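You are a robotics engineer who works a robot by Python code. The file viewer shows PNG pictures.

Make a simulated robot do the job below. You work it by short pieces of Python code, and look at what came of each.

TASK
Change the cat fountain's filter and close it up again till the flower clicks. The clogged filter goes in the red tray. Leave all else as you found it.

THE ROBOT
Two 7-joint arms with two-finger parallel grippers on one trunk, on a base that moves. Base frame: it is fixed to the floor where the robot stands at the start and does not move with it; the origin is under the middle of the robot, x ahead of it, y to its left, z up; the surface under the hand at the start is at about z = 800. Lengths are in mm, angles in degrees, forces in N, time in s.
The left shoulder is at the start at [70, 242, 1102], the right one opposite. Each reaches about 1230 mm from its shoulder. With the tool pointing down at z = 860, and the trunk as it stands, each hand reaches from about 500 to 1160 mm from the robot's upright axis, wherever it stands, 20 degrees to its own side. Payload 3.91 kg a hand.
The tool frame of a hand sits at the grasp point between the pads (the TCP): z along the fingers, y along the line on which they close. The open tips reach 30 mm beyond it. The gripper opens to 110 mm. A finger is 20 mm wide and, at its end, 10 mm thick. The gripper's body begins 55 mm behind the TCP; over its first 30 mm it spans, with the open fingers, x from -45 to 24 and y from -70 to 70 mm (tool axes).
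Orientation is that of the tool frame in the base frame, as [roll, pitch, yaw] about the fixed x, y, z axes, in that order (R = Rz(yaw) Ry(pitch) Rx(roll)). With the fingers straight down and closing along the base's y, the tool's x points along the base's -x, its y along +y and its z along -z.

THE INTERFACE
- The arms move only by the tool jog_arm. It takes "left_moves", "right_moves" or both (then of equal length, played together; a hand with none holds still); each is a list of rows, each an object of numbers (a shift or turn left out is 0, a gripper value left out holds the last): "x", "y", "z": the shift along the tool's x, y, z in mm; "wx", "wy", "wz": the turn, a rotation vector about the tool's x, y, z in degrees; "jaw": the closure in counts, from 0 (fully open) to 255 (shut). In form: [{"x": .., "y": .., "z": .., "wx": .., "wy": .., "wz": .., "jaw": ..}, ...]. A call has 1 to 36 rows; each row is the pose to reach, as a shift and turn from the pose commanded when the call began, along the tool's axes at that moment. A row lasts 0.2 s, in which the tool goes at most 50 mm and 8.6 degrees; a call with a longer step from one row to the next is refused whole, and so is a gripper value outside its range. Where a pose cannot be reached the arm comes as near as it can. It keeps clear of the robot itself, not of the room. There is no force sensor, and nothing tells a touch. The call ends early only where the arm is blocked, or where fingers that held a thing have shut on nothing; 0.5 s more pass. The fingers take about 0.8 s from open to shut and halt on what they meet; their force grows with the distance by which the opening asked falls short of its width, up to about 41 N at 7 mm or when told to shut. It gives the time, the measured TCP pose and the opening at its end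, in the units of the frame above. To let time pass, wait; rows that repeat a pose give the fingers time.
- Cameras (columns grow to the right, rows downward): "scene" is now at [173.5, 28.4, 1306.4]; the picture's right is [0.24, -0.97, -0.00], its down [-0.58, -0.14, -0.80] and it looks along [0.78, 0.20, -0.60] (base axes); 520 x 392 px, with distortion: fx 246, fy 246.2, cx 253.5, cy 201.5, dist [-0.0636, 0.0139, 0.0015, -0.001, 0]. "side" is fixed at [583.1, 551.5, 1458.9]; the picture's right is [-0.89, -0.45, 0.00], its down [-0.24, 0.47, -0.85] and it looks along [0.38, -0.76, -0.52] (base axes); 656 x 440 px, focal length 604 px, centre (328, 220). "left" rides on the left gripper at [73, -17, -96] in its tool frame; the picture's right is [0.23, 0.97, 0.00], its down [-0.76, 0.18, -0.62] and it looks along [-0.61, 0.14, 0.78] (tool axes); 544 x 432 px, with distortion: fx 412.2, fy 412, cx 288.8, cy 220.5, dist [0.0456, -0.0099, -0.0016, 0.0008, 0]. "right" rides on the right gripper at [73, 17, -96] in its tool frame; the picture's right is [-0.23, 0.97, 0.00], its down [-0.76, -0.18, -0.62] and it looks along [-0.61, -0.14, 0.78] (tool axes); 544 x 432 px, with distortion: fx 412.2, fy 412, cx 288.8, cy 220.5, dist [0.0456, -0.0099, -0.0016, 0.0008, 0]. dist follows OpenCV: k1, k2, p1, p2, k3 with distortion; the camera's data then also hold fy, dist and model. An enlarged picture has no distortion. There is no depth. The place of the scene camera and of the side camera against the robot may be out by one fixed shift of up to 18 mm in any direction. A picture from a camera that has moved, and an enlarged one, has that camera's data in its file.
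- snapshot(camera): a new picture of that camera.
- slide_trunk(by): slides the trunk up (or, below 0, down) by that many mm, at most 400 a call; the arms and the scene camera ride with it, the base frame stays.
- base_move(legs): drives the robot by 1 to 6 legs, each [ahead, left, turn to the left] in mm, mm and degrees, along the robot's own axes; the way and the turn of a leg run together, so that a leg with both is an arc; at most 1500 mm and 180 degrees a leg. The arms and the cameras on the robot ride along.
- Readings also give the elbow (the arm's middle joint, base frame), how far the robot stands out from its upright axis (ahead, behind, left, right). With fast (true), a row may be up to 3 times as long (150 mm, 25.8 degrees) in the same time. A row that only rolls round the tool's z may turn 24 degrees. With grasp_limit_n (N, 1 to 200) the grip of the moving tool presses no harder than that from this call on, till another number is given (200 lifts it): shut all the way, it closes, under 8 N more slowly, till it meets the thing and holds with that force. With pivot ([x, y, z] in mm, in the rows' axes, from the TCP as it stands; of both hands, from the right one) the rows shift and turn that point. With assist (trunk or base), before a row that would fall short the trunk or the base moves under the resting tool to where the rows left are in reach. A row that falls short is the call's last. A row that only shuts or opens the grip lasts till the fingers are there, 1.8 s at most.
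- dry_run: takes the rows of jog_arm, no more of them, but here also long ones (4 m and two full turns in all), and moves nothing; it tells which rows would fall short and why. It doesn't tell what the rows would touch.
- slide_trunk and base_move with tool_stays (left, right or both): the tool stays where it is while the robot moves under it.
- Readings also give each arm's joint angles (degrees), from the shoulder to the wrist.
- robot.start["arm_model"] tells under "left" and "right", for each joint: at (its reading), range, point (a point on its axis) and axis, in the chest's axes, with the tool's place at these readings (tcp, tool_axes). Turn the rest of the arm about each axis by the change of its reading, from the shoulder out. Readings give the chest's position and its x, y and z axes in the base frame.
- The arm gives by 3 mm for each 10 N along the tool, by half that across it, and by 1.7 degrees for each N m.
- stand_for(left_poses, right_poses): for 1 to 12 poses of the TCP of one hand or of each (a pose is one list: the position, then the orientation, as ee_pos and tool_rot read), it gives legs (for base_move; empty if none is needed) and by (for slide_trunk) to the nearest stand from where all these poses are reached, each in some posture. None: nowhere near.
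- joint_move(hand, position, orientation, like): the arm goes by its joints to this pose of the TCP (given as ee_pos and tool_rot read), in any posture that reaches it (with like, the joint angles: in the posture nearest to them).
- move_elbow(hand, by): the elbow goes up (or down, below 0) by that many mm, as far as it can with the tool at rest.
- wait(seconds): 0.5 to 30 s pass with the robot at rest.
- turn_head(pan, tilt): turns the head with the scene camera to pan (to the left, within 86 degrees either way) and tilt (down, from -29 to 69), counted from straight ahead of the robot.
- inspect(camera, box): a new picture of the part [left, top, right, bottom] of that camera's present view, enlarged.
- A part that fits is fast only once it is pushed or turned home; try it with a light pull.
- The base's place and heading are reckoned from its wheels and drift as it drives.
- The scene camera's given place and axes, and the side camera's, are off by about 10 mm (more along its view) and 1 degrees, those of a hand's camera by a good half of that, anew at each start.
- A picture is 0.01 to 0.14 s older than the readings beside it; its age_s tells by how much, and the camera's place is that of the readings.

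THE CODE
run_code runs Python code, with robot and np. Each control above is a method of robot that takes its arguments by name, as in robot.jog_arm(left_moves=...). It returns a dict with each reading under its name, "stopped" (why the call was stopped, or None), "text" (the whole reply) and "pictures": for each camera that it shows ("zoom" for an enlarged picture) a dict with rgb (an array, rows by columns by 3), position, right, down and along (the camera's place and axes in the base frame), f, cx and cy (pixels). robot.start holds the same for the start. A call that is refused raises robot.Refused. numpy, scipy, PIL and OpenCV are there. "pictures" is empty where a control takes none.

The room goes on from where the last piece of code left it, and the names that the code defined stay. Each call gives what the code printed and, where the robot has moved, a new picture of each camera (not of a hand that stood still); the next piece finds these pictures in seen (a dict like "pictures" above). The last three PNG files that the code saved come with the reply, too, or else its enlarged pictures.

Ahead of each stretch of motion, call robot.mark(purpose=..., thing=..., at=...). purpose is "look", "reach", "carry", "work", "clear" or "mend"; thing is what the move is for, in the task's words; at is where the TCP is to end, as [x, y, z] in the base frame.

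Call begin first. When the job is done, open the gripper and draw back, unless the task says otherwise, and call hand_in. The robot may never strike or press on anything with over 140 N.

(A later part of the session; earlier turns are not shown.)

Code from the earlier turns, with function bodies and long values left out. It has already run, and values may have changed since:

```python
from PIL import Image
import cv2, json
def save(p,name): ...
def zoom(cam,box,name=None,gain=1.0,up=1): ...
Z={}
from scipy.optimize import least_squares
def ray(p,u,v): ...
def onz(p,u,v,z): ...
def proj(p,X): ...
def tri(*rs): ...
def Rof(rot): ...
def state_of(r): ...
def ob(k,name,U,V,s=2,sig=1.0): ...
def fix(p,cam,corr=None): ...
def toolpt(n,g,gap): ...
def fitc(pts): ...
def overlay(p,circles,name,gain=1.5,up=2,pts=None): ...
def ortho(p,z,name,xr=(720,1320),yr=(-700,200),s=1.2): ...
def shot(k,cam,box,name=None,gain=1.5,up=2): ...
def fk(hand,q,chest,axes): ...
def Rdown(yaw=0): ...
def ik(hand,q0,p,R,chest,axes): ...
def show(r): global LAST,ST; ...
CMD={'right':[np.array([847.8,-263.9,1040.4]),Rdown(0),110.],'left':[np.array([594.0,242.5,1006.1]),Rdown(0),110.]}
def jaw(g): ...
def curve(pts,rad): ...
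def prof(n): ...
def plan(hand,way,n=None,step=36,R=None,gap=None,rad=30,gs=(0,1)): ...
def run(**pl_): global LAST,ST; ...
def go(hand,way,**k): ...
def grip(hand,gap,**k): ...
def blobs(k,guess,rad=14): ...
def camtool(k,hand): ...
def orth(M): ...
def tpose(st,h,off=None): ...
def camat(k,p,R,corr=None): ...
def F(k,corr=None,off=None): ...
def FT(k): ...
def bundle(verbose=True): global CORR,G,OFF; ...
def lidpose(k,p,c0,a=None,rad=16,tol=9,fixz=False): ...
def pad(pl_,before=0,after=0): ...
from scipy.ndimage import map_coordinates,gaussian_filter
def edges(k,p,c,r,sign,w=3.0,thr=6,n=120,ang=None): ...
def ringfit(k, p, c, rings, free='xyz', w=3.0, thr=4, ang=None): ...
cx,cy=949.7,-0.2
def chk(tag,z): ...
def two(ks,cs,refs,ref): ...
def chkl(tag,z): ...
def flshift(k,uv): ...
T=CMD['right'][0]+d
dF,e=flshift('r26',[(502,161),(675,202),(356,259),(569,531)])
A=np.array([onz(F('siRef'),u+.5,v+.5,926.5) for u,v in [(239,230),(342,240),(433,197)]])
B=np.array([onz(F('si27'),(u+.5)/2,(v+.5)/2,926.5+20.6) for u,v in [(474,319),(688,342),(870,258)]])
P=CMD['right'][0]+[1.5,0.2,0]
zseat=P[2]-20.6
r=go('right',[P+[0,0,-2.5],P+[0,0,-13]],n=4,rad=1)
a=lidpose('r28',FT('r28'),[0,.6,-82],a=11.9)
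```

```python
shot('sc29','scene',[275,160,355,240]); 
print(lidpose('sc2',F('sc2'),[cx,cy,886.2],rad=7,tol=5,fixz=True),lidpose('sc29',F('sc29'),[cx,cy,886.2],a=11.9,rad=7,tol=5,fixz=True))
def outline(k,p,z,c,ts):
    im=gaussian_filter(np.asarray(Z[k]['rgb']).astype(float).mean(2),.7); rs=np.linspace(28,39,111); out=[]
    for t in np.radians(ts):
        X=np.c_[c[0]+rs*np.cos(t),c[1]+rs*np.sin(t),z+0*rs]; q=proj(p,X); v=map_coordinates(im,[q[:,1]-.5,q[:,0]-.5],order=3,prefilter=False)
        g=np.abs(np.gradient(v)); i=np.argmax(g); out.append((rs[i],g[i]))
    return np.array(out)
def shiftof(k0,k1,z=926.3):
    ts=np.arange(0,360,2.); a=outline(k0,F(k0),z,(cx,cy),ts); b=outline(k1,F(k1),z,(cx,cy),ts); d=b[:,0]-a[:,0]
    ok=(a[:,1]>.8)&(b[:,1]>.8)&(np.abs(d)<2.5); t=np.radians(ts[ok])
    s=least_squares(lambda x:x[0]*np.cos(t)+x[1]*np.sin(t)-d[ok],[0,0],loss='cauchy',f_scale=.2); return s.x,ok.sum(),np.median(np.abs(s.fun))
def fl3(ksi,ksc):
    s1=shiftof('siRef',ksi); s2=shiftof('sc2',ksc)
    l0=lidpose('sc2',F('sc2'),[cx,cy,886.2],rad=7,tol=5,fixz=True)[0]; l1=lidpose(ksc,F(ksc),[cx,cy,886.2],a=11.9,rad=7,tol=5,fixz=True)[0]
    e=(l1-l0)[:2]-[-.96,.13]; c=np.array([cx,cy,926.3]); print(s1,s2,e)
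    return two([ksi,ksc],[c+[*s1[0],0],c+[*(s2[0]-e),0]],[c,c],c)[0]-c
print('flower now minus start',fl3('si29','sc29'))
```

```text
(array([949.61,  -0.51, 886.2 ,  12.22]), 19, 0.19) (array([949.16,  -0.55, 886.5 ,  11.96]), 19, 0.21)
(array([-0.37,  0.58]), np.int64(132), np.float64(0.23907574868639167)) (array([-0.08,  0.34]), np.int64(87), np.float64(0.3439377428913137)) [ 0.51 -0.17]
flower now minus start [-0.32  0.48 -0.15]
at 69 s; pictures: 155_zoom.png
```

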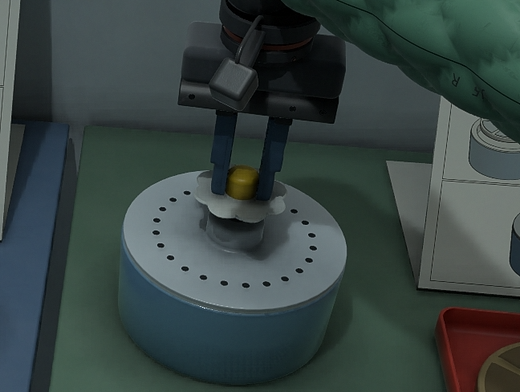

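```python
Q=np.array([P[0]-.2,P[1]-.7,zseat+.3])
robot.mark(purpose='work',thing='flower',at=[Q[0],Q[1],Q[2]+5])
r=run(right=plan('right',[Q],n=3,gap=0),grasp_limit_n=2)
print(r['text'])
shot('r30','right',[60,0,540,330],'a.png',1.3); print(lidpose('r30',FT('r30'),[0,.3,-74],a=11.9))
shot('si30','side',[205,268,315,342],'b.png',1.7); shot('sc30','scene',[275,160,355,240]); print(fl3('si30','sc30'))
```

```text
70.0 right cmd [949.7  -1.3 960.7] got [949.3, -0.2, 959.2] [-180.0, -0.2, -179.8] gap 24.1 elbow [579.9, -347.9, 1148.5] chest [13.2, 3.4, 1301.0]
time: 70.0
left_ee_pos: [619.9, 215.3, 1009.7]
left_tool_rot: [-179.8, -0.1, 180.0]
left_finger_gap: 110.0
left_joint angles: [58.1, 52.5, -64.2, 125.0, -106.2, 100.0, -113.4]
left_elbow: [382.7, 649.2, 1126.7]
right_ee_pos: [949.3, -0.2, 959.2]
right_tool_rot: [-180.0, -0.2, -179.8]
right_finger_gap: 24.1
right_joint angles: [71.9, 15.2, -73.6, 66.2, -110.9, 92.7, -132.2]
right_elbow: [579.9, -347.9, 1148.5]
right joints allow a turn about the tool's z of: [320.0, -40.0]
trunk travel left (down, up): [-747.0, 193.0]
robot x, y, heading: [-0.6, -1.6, -0.2]
stands out: [1007.0, 270.0, 745.0, 443.0]
chest position: [13.2, 3.4, 1301.0]
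chest axes: [[0.9999, 0.0001, -0.0103], [-0.0001, 1.0, -0.0024], [0.0103, 0.0024, 0.9999]]
head pan, tilt: [14.1, 36.0]
(array([  0.28,  -0.23, -73.93,  11.72]), 10, 0.12)
(array([0.26, 0.23]), np.int64(134), np.float64(0.20219968323325643)) (array([ 0.55, -0.04]), np.int64(87), np.float64(0.220936706831993)) [ 0.48 -0.11]
[ 0.38  0.05 -0.2 ]
at 70 s; pictures: scene, side, a.png, b.png
```

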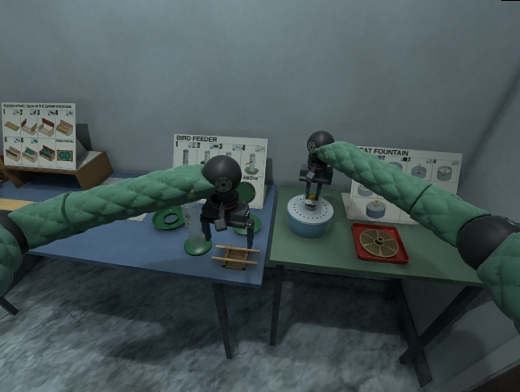

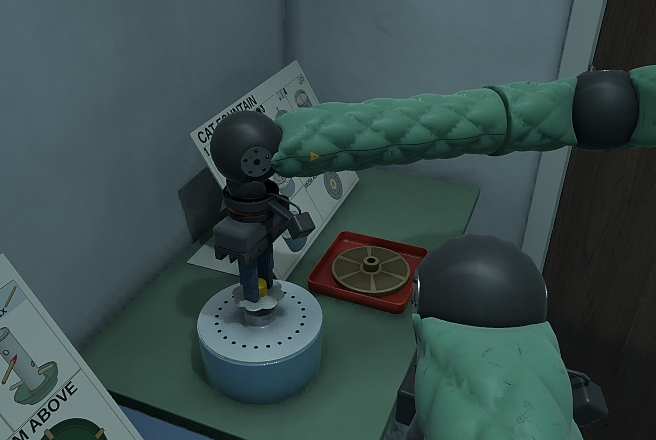

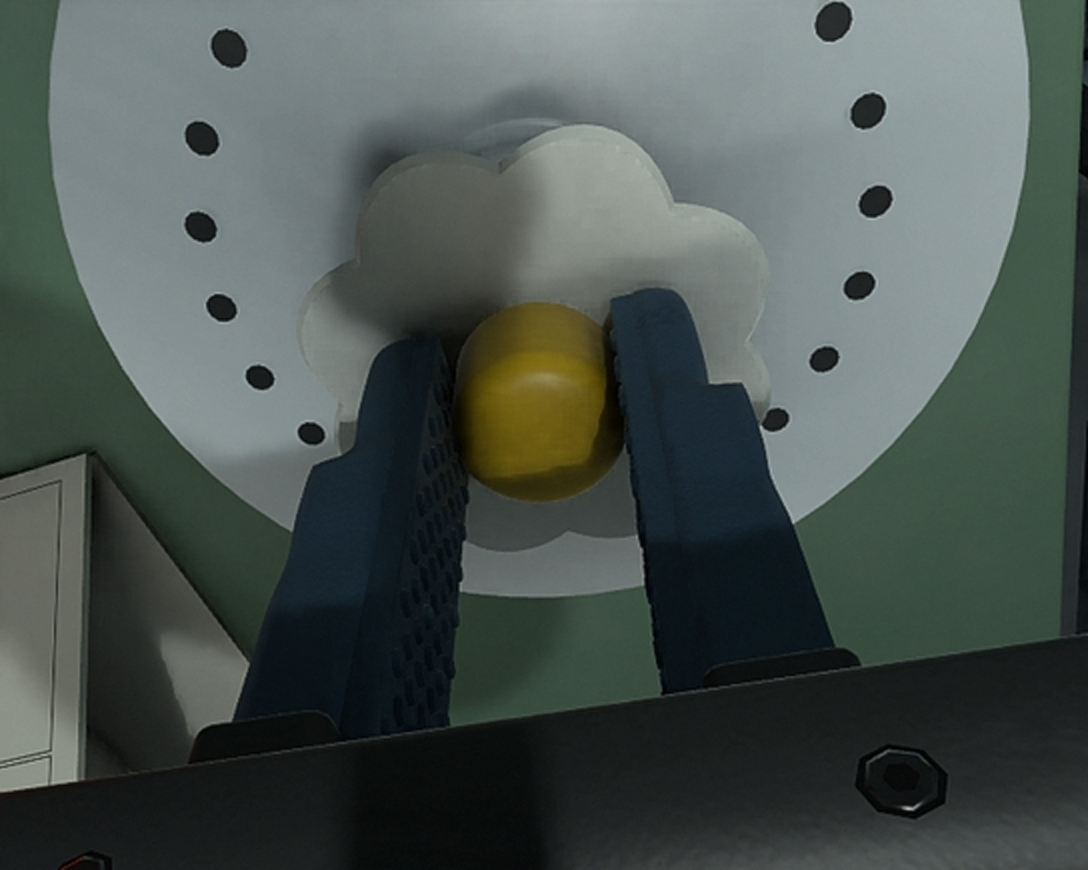

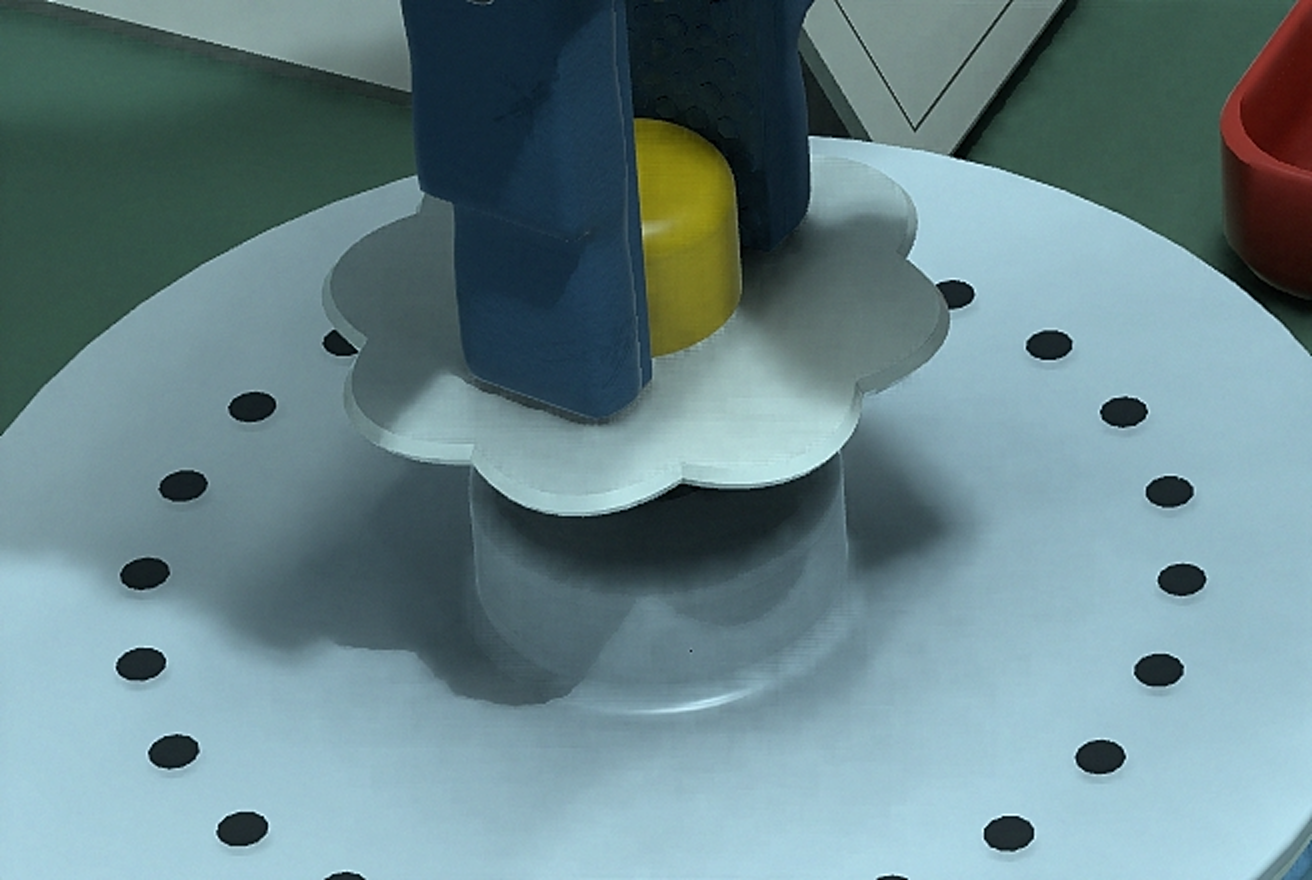

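```python
r=go('right',[Q+[0,0,5]],n=4)
shot('r31','right',[60,0,540,330],'a.png',1.3); print(lidpose('r31',FT('r31'),[0,.3,-78],a=11.9))
shot('si31','side',[205,268,315,342],'b.png',1.7); shot('sc31','scene',[275,160,355,240]); print(fl3('si31','sc31'))
```

```text
71.3 right cmd [949.7  -1.3 965.7] got [948.5, -0.7, 965.8] [179.9, -0.3, -179.8] gap 24.2 elbow [580.0, -352.2, 1147.9] chest [13.4, 3.5, 1301.2]
(array([  0.15,   0.57, -79.94,  11.75]), 10, 0.07)
(array([-0.07, -0.96]), np.int64(54), np.float64(1.0545264988316565)) (array([-0.71, -0.27]), np.int64(16), np.float64(0.3923675247773396)) [ 0.38 -0.15]
[-0.66 -0.29  0.17]
at 71 s; pictures: scene, right, side, a.png, b.png
```

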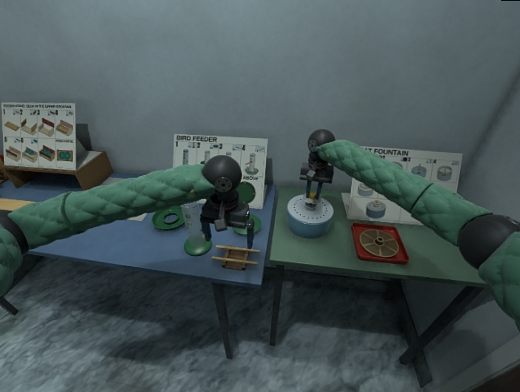

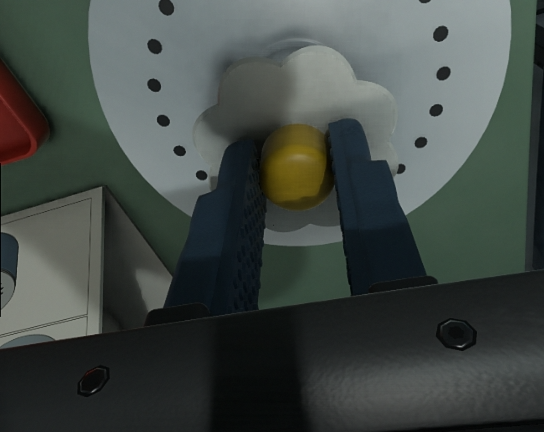

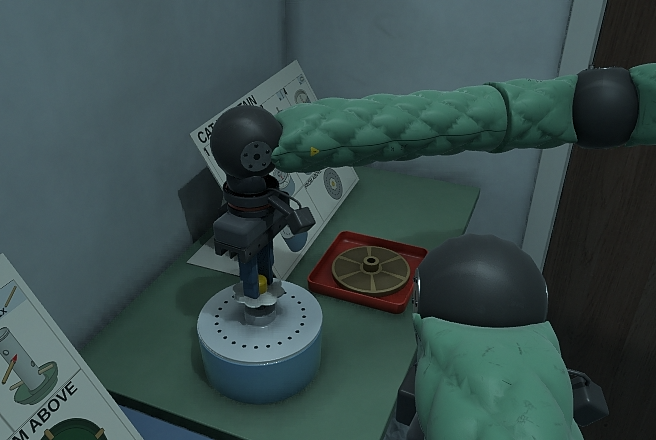

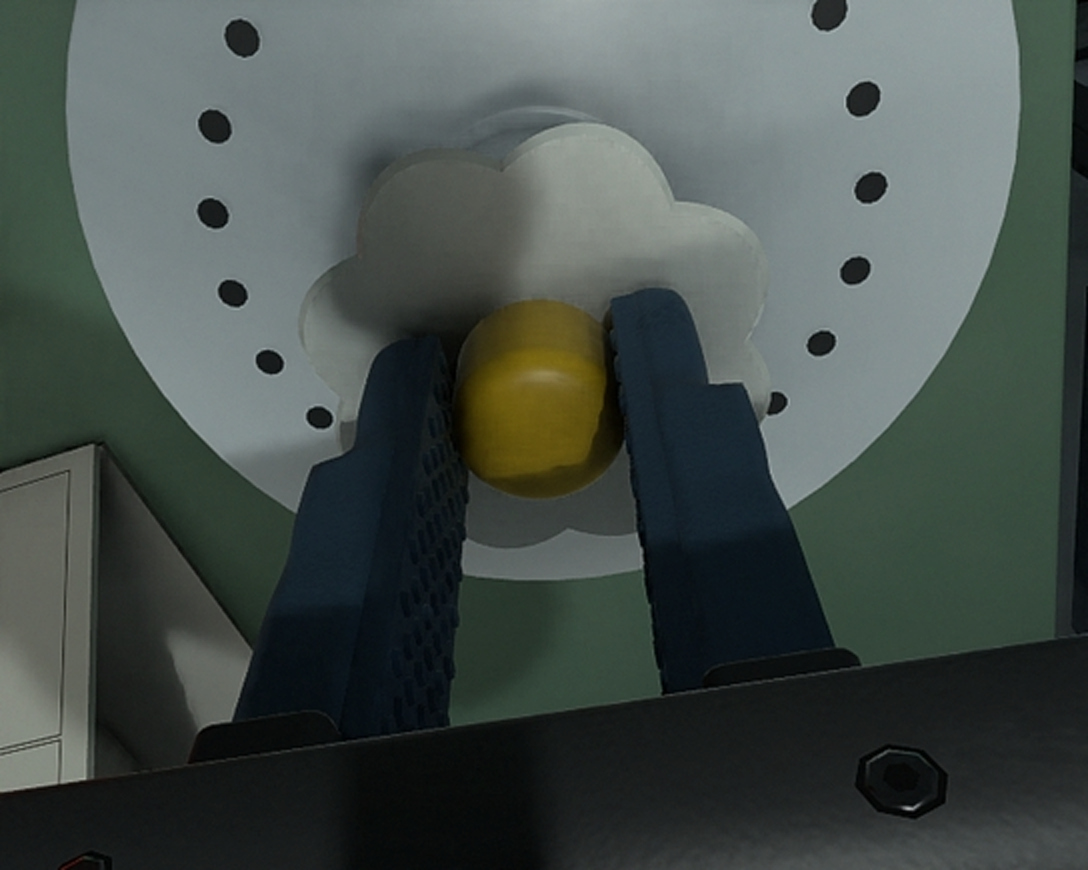

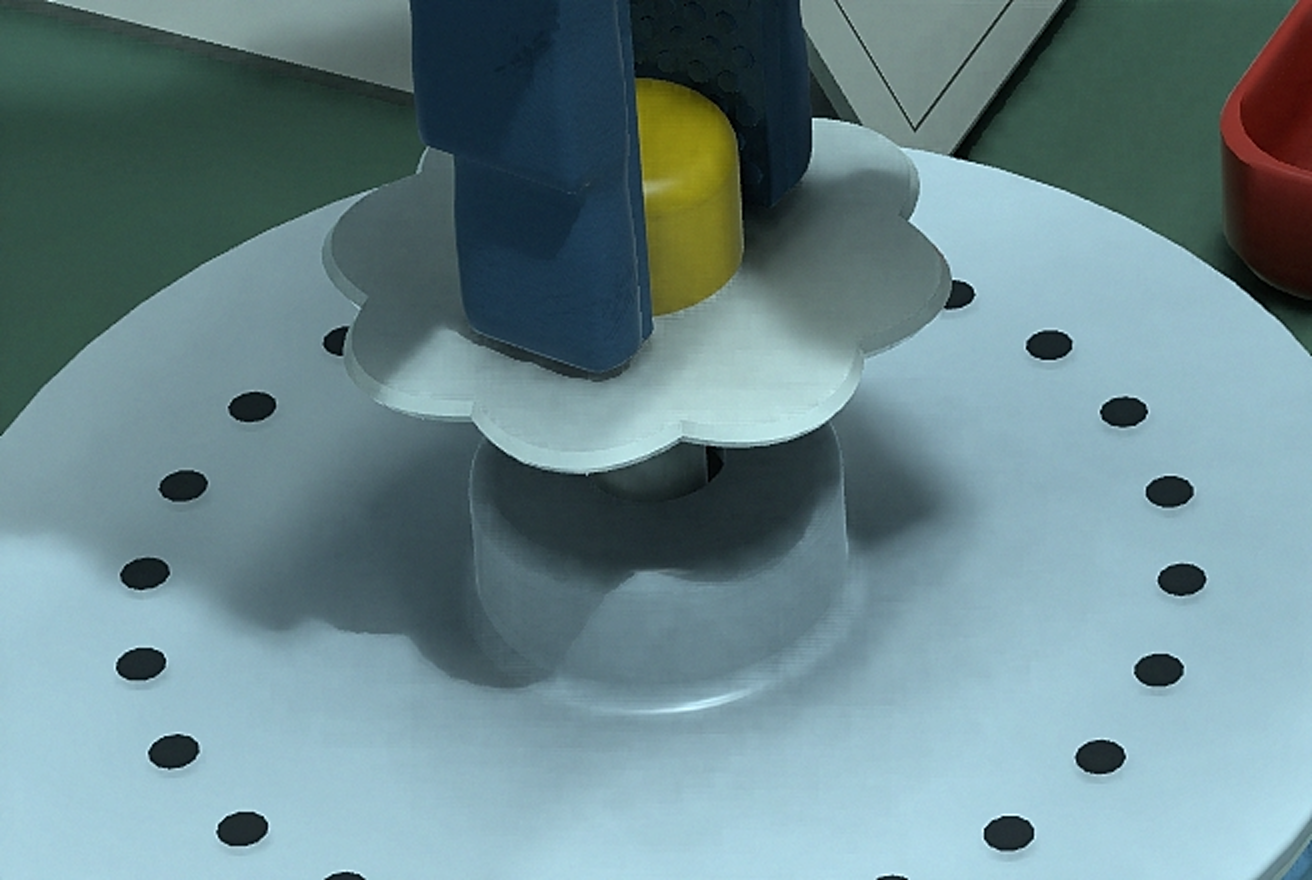

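```python
print('first grasp moved flower by',shiftof('siRefB','si3'))
robot.mark(purpose='work',thing='flower',at=[Q[0],Q[1],zseat+25])
r=run(right=plan('right',[(Q[0],Q[1]+.2,zseat+25)],n=5,gap=0),grasp_limit_n=200)
shot('r32','right',[60,0,540,330],'a.png',1.3); print(lidpose('r32',FT('r32'),[0,.3,-99],a=11.8))
shot('si32','side',[205,255,315,329],'b.png',1.7)
```

```text
first grasp moved flower by (array([ 0.16, -0.41]), np.int64(134), np.float64(0.18387193155739354))
72.5 right cmd [949.7  -1.1 985.4] got [948.7, -0.3, 983.4] [180.0, 0.1, -179.9] gap 23.1 elbow [579.7, -355.8, 1157.4] chest [13.5, 3.3, 1301.2]
(array([  0.31,   0.25, -98.68,  11.78]), 8, 0.11)
at 73 s; pictures: scene, right, side, a.png, b.png
```

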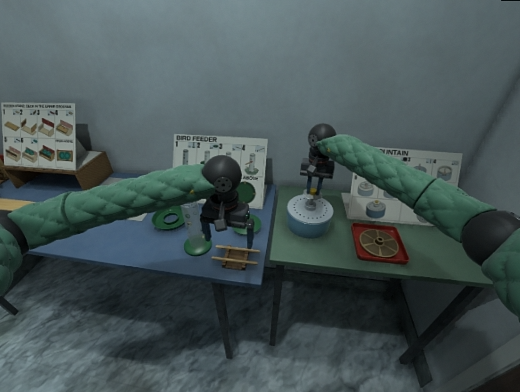

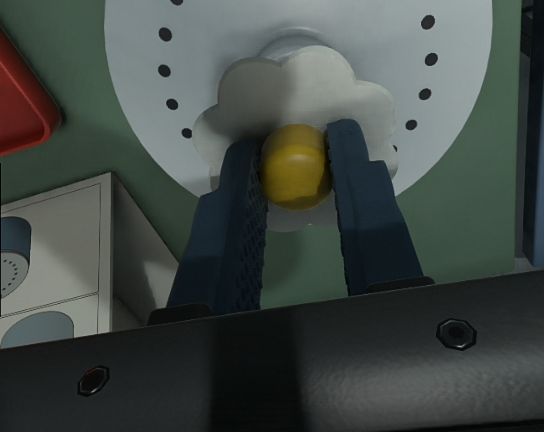

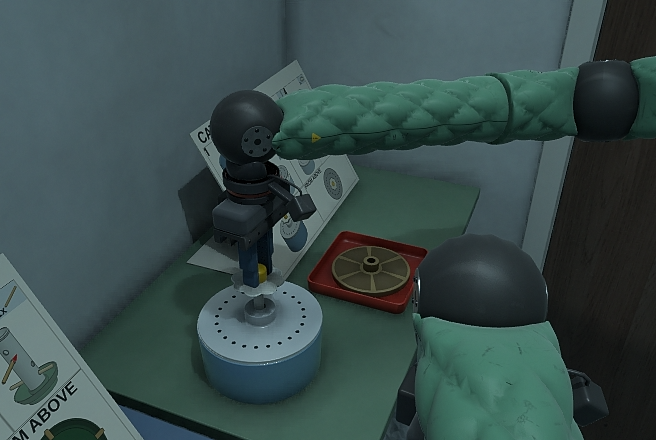

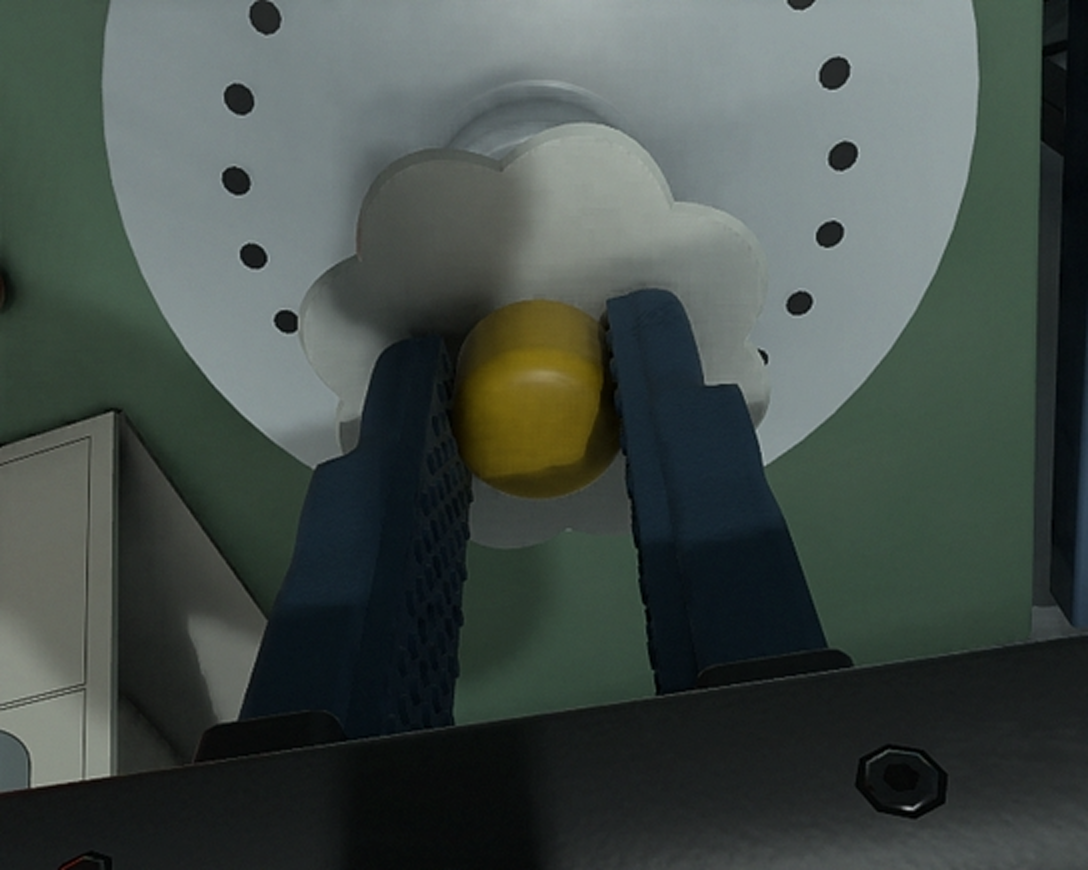

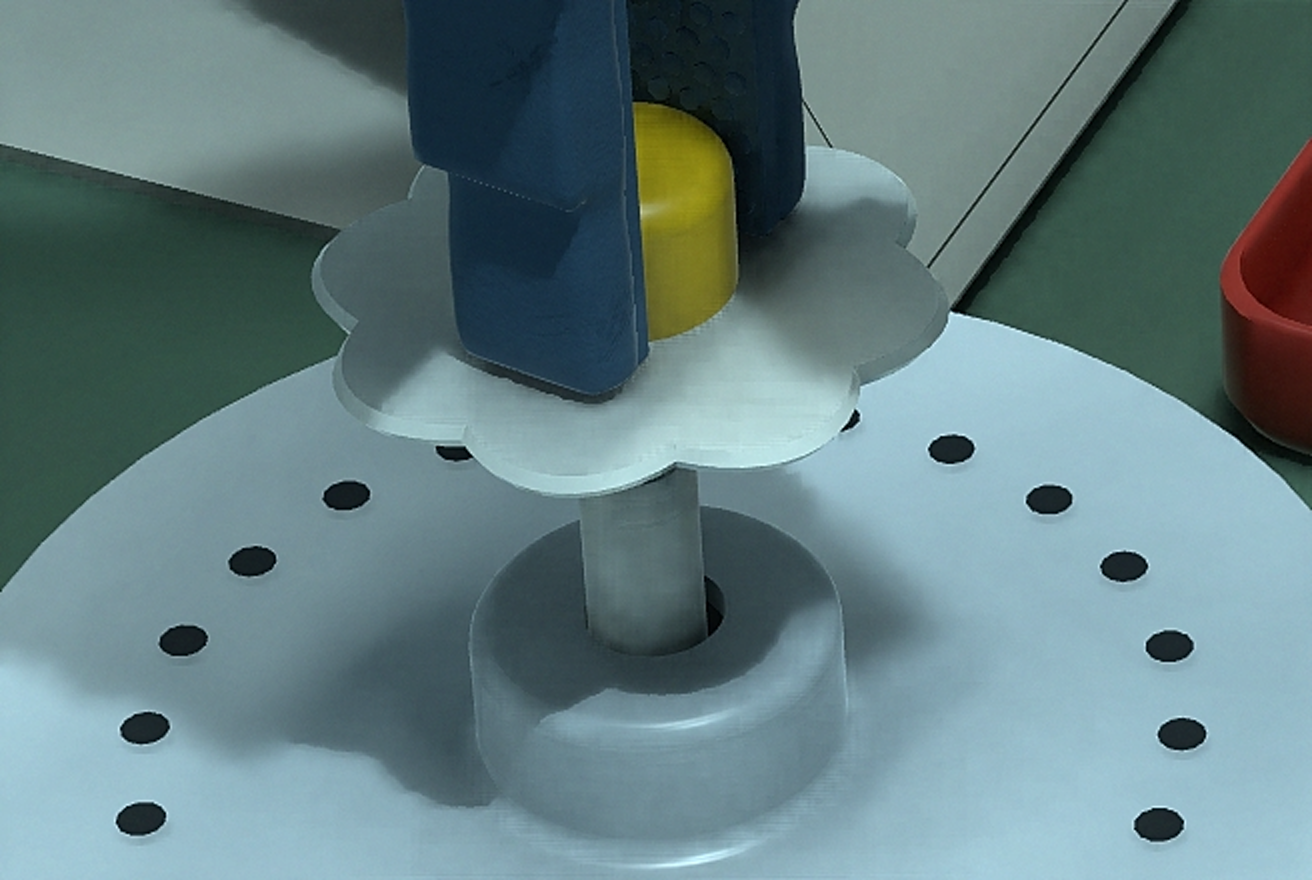

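```python
zseat=961.0
robot.mark(purpose='work',thing='flower',at=[Q[0],Q[1],zseat])
r=go('right',[(Q[0]+.1,Q[1]+.1,zseat+6),(Q[0]+.5,Q[1]+.1,zseat-10.5)],n=10,rad=2)
shot('r33','right',[60,0,540,330],'a.png',1.3); print(lidpose('r33',FT('r33'),[0,.3,-74.5],a=11.8))
shot('si33','side',[205,268,315,342],'b.png',1.7); shot('sc33','scene',[275,160,355,240]); print(fl3('si33','sc33'))
```

```text
74.8 right cmd [950.2  -1.2 950.5] got [949.0, 0.3, 959.8] [-179.9, 0.1, -179.8] gap 23.1 elbow [575.9, -348.2, 1149.2] chest [10.6, 3.3, 1301.1]
(array([ -0.09,  -0.24, -74.6 ,  11.74]), 10, 0.11)
(array([0.36, 0.06]), np.int64(137), np.float64(0.19390858506026065)) (array([ 0.41, -0.12]), np.int64(83), np.float64(0.22791682305558236)) [ 0.37 -0.16]
[ 0.38 -0.01 -0.15]
at 75 s; pictures: scene, right, side, a.png, b.png
```

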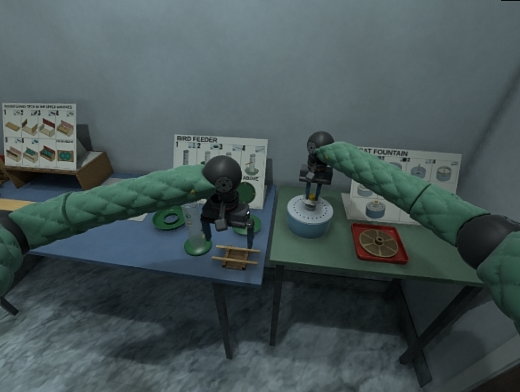

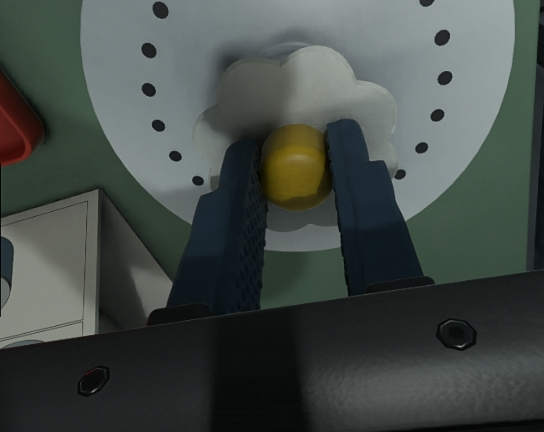

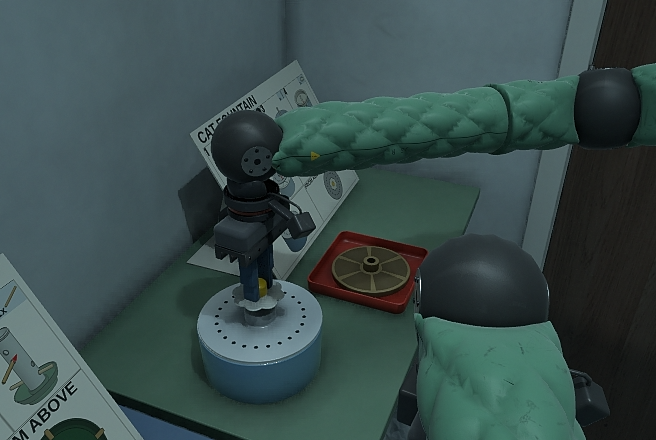

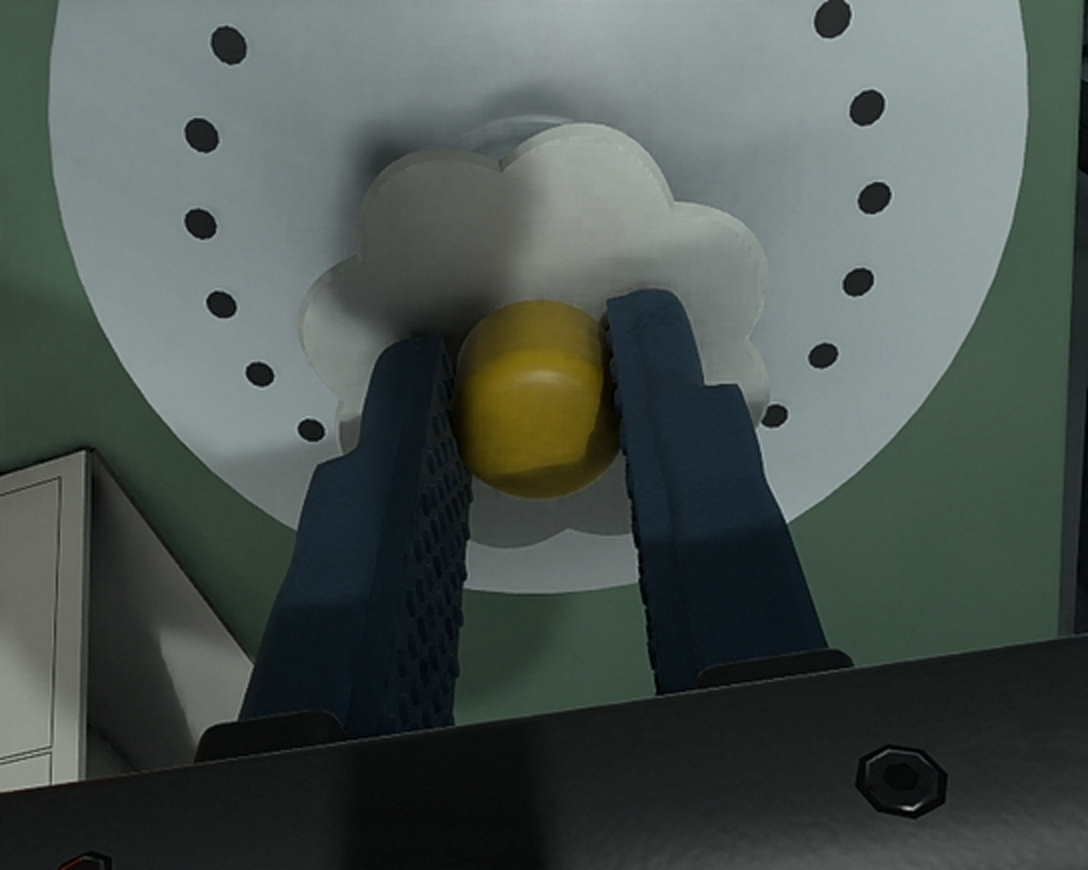

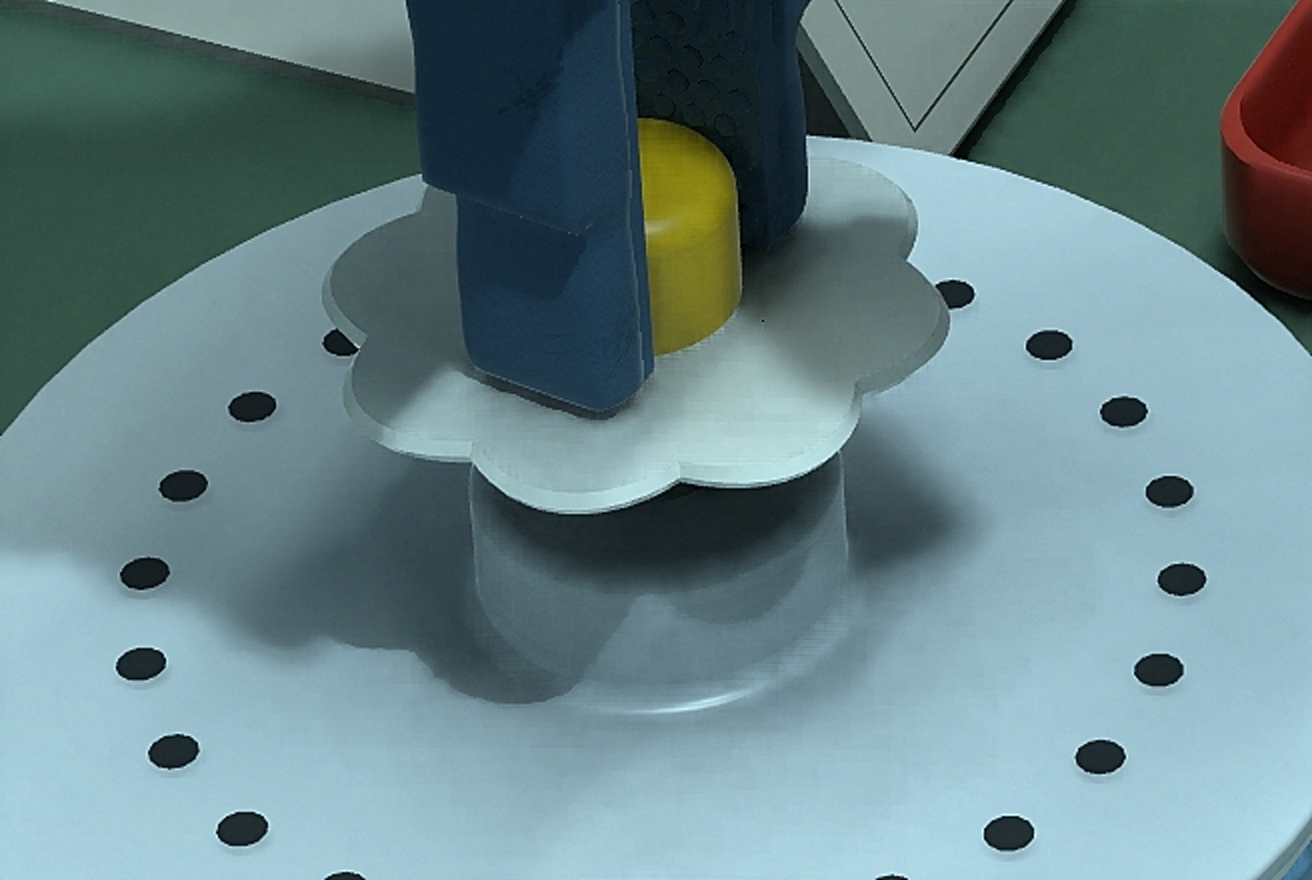

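```python
Q=np.array([949.8,-1.2,zseat-1.5])
robot.mark(purpose='work',thing='flower',at=[Q[0],Q[1],Q[2]+4])
r=run(right=plan('right',[Q],n=4,gap=0),grasp_limit_n=1)
shot('r34','right',[60,0,540,330],'a.png',1.3); print(lidpose('r34',FT('r34'),[0,.3,-74],a=11.8))
shot('si34','side',[205,268,315,342],'b.png',1.7); shot('sc34','scene',[275,160,355,240]); print(fl3('si34','sc34'))
```

```text
75.8 right cmd [949.8  -1.2 959.5] got [949.4, 0.0, 959.1] [179.8, -0.2, 179.9] gap 24.3 elbow [580.7, -348.8, 1147.3] chest [13.2, 4.0, 1301.4]
(array([ -0.13,  -0.28, -73.66,  12.06]), 10, 0.1)
(array([0.38, 0.13]), np.int64(137), np.float64(0.2526224483261875)) (array([0.69, 0.07]), np.int64(87), np.float64(0.33445476291358667)) [ 0.38 -0.1 ]
[0.35 0.17 0.  ]
at 76 s; pictures: scene, side, a.png, b.png
```

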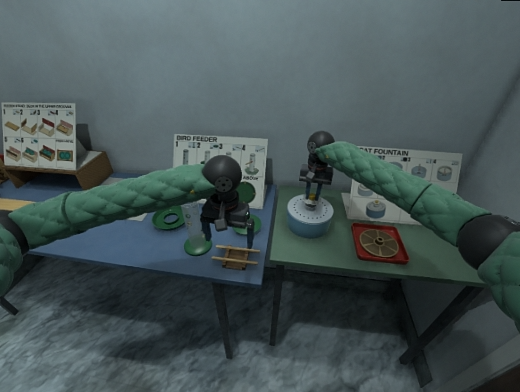

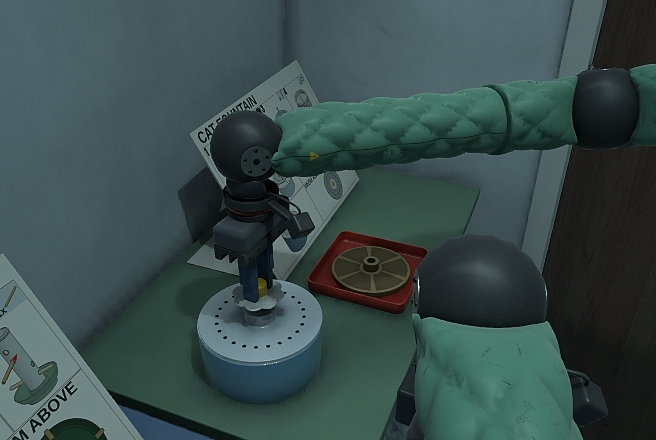

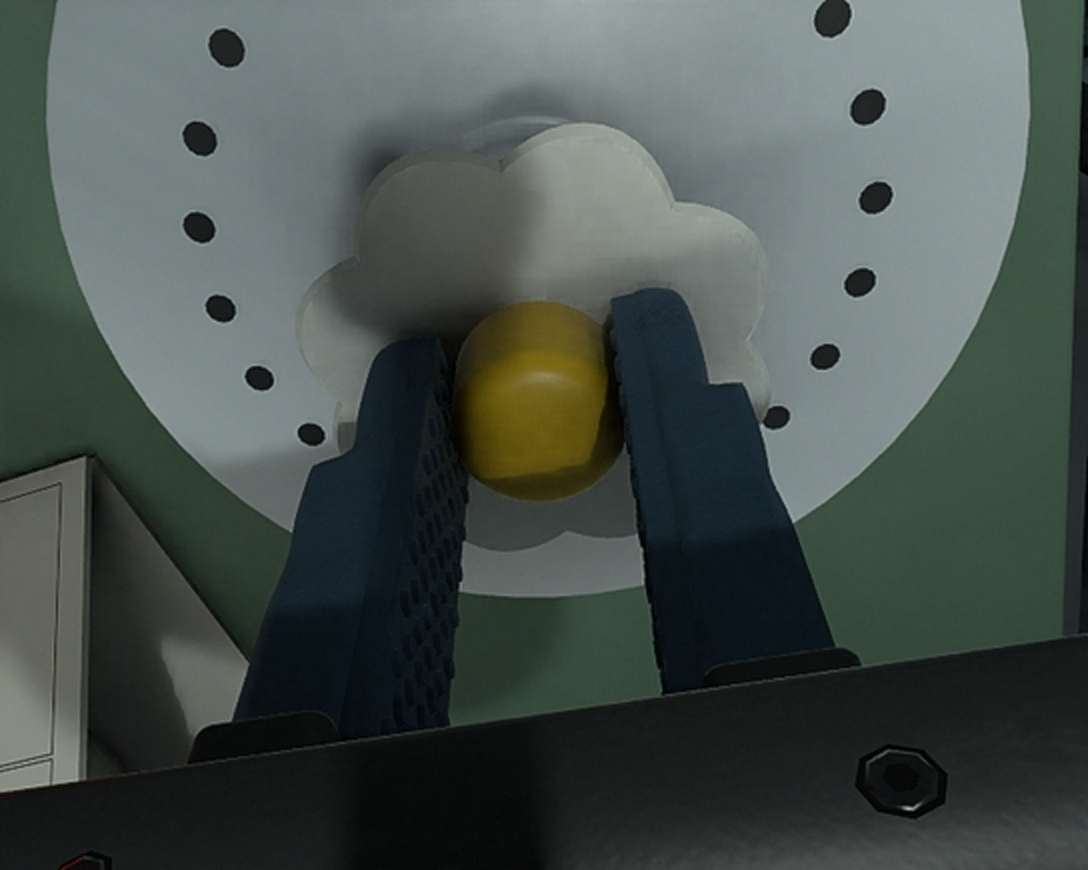

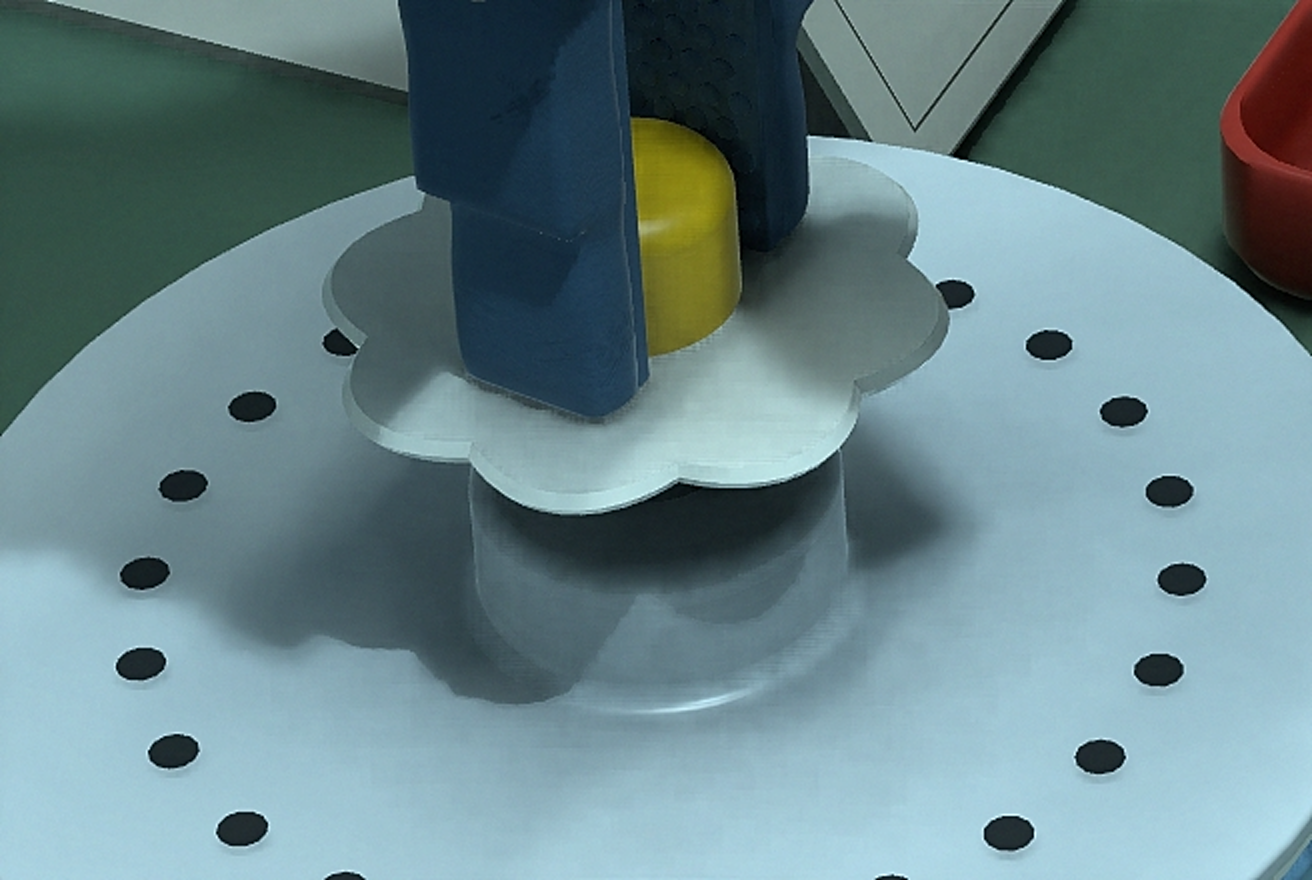

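```python
r=go('right',[Q+[-.2,-.1,4]],n=6)
shot('r35','right',[60,0,540,330],'a.png',1.3); print(lidpose('r35',FT('r35'),[0,.3,-77],a=11.9))
shot('si35','side',[205,268,315,342],'b.png',1.7); shot('sc35','scene',[275,160,355,240]); print(fl3('si35','sc35'))
```

```text
77.6 right cmd [949.6  -1.3 963.5] got [949.4, 0.5, 961.9] [179.9, -0.1, 179.8] gap 24.3 elbow [577.9, -352.7, 1150.1] chest [14.1, 2.9, 1301.0]
(array([ -0.21,  -0.04, -76.79,  12.13]), 10, 0.06)
(array([ 0.36, -0.21]), np.int64(135), np.float64(0.1998807398396461)) (array([ 0.63, -0.47]), np.int64(83), np.float64(0.2589997513622052)) [ 0.44 -0.39]
[ 0.27 -0.11  0.03]
at 78 s; pictures: scene, right, side, a.png, b.png
```

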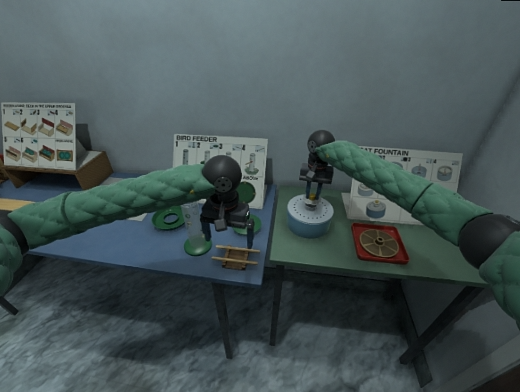

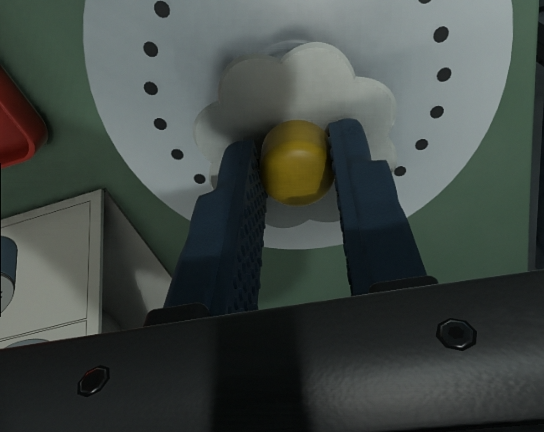

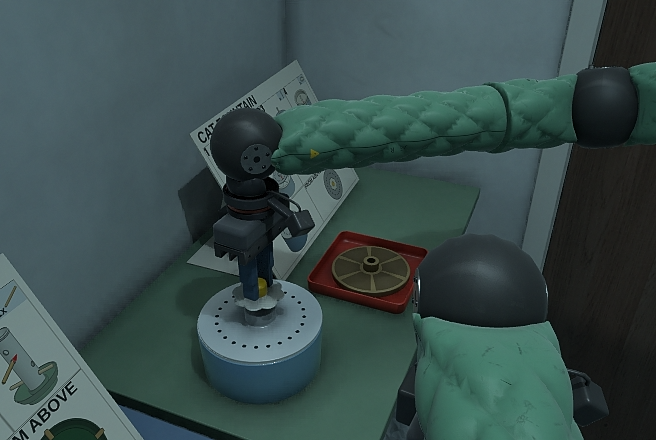

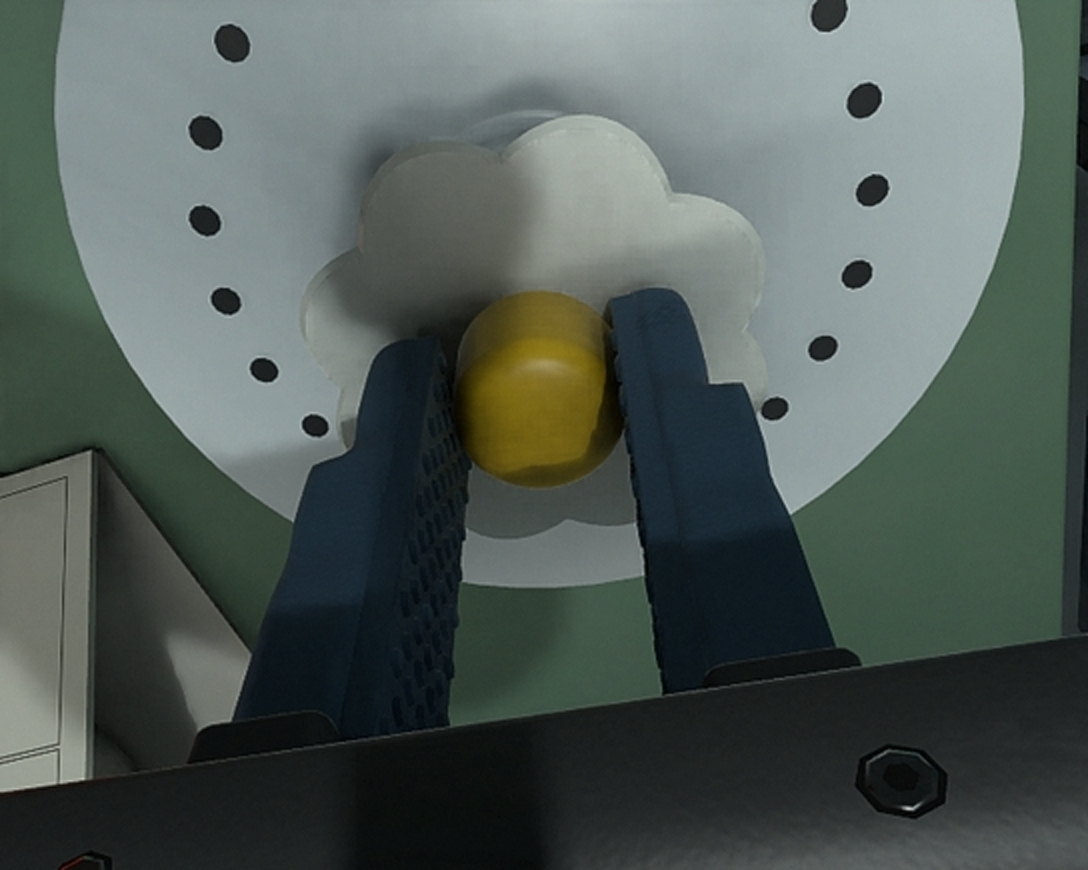

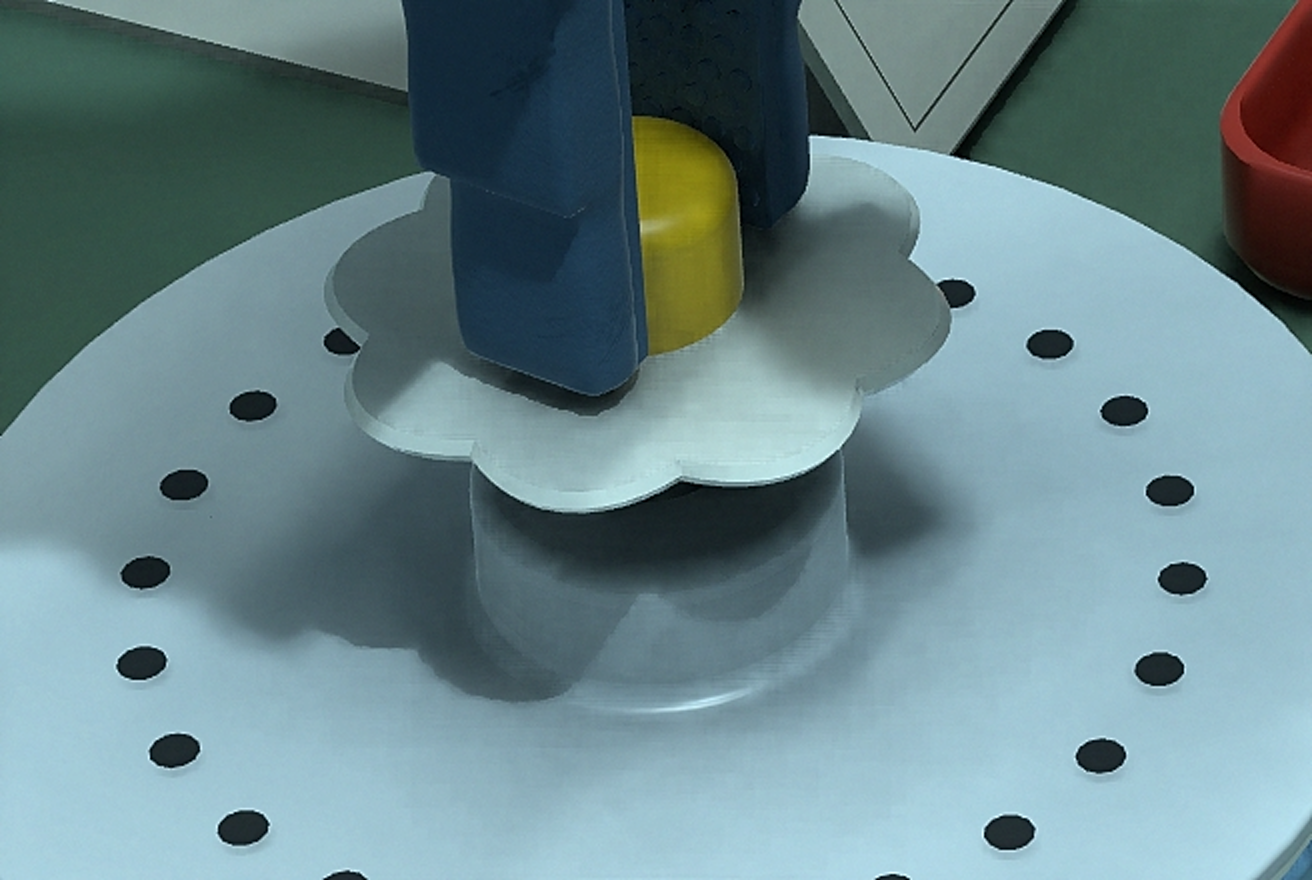

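```python
robot.mark(purpose='clear',thing='flower',at=[850,-200,1060])
r=grip('right',56)
if r['right_finger_gap']>36:
    run(right=plan('right',[CMD['right'][0]+[0,0,50],(850,-200,1060)],n=10,gap=110,rad=25),grasp_limit_n=200)
shot('si36','side',[205,268,315,342],'a.png',1.7); shot('sc36','scene',[275,160,355,240]); print(fl3('si36','sc36'))
shot('si37','side',[180,260,340,410],'b.png',1.6); print(lidpose('si37',F('si37'),[cx,cy,886.2],a=11.9,rad=10))
shot('sc37','scene',[265,180,465,285],'c.png',1.6)
```

```text
78.4 right cmd [949.6  -1.3 963.5] got [949.6, -1.7, 962.9] [-180.0, -0.2, 179.8] gap 56.5 elbow [577.4, -349.3, 1150.9] chest [13.7, 2.5, 1301.0]
80.9 right cmd [ 850. -200. 1060.] got [849.8, -201.4, 1058.8] [-179.8, -0.1, 179.7] gap 107.8 elbow [495.0, -555.2, 1179.3] chest [12.2, 1.0, 1301.2]
(array([0.05, 0.21]), np.int64(175), np.float64(0.10358791951726092)) (array([0.45, 0.05]), np.int64(116), np.float64(0.3297776430688638)) [ 0.55 -0.3 ]
[-0.05  0.32  0.04]
(array([948.88,  -0.61, 886.14,  11.91]), 18, 0.17)
at 81 s; pictures: scene, right, side, a.png, b.png, c.png
```

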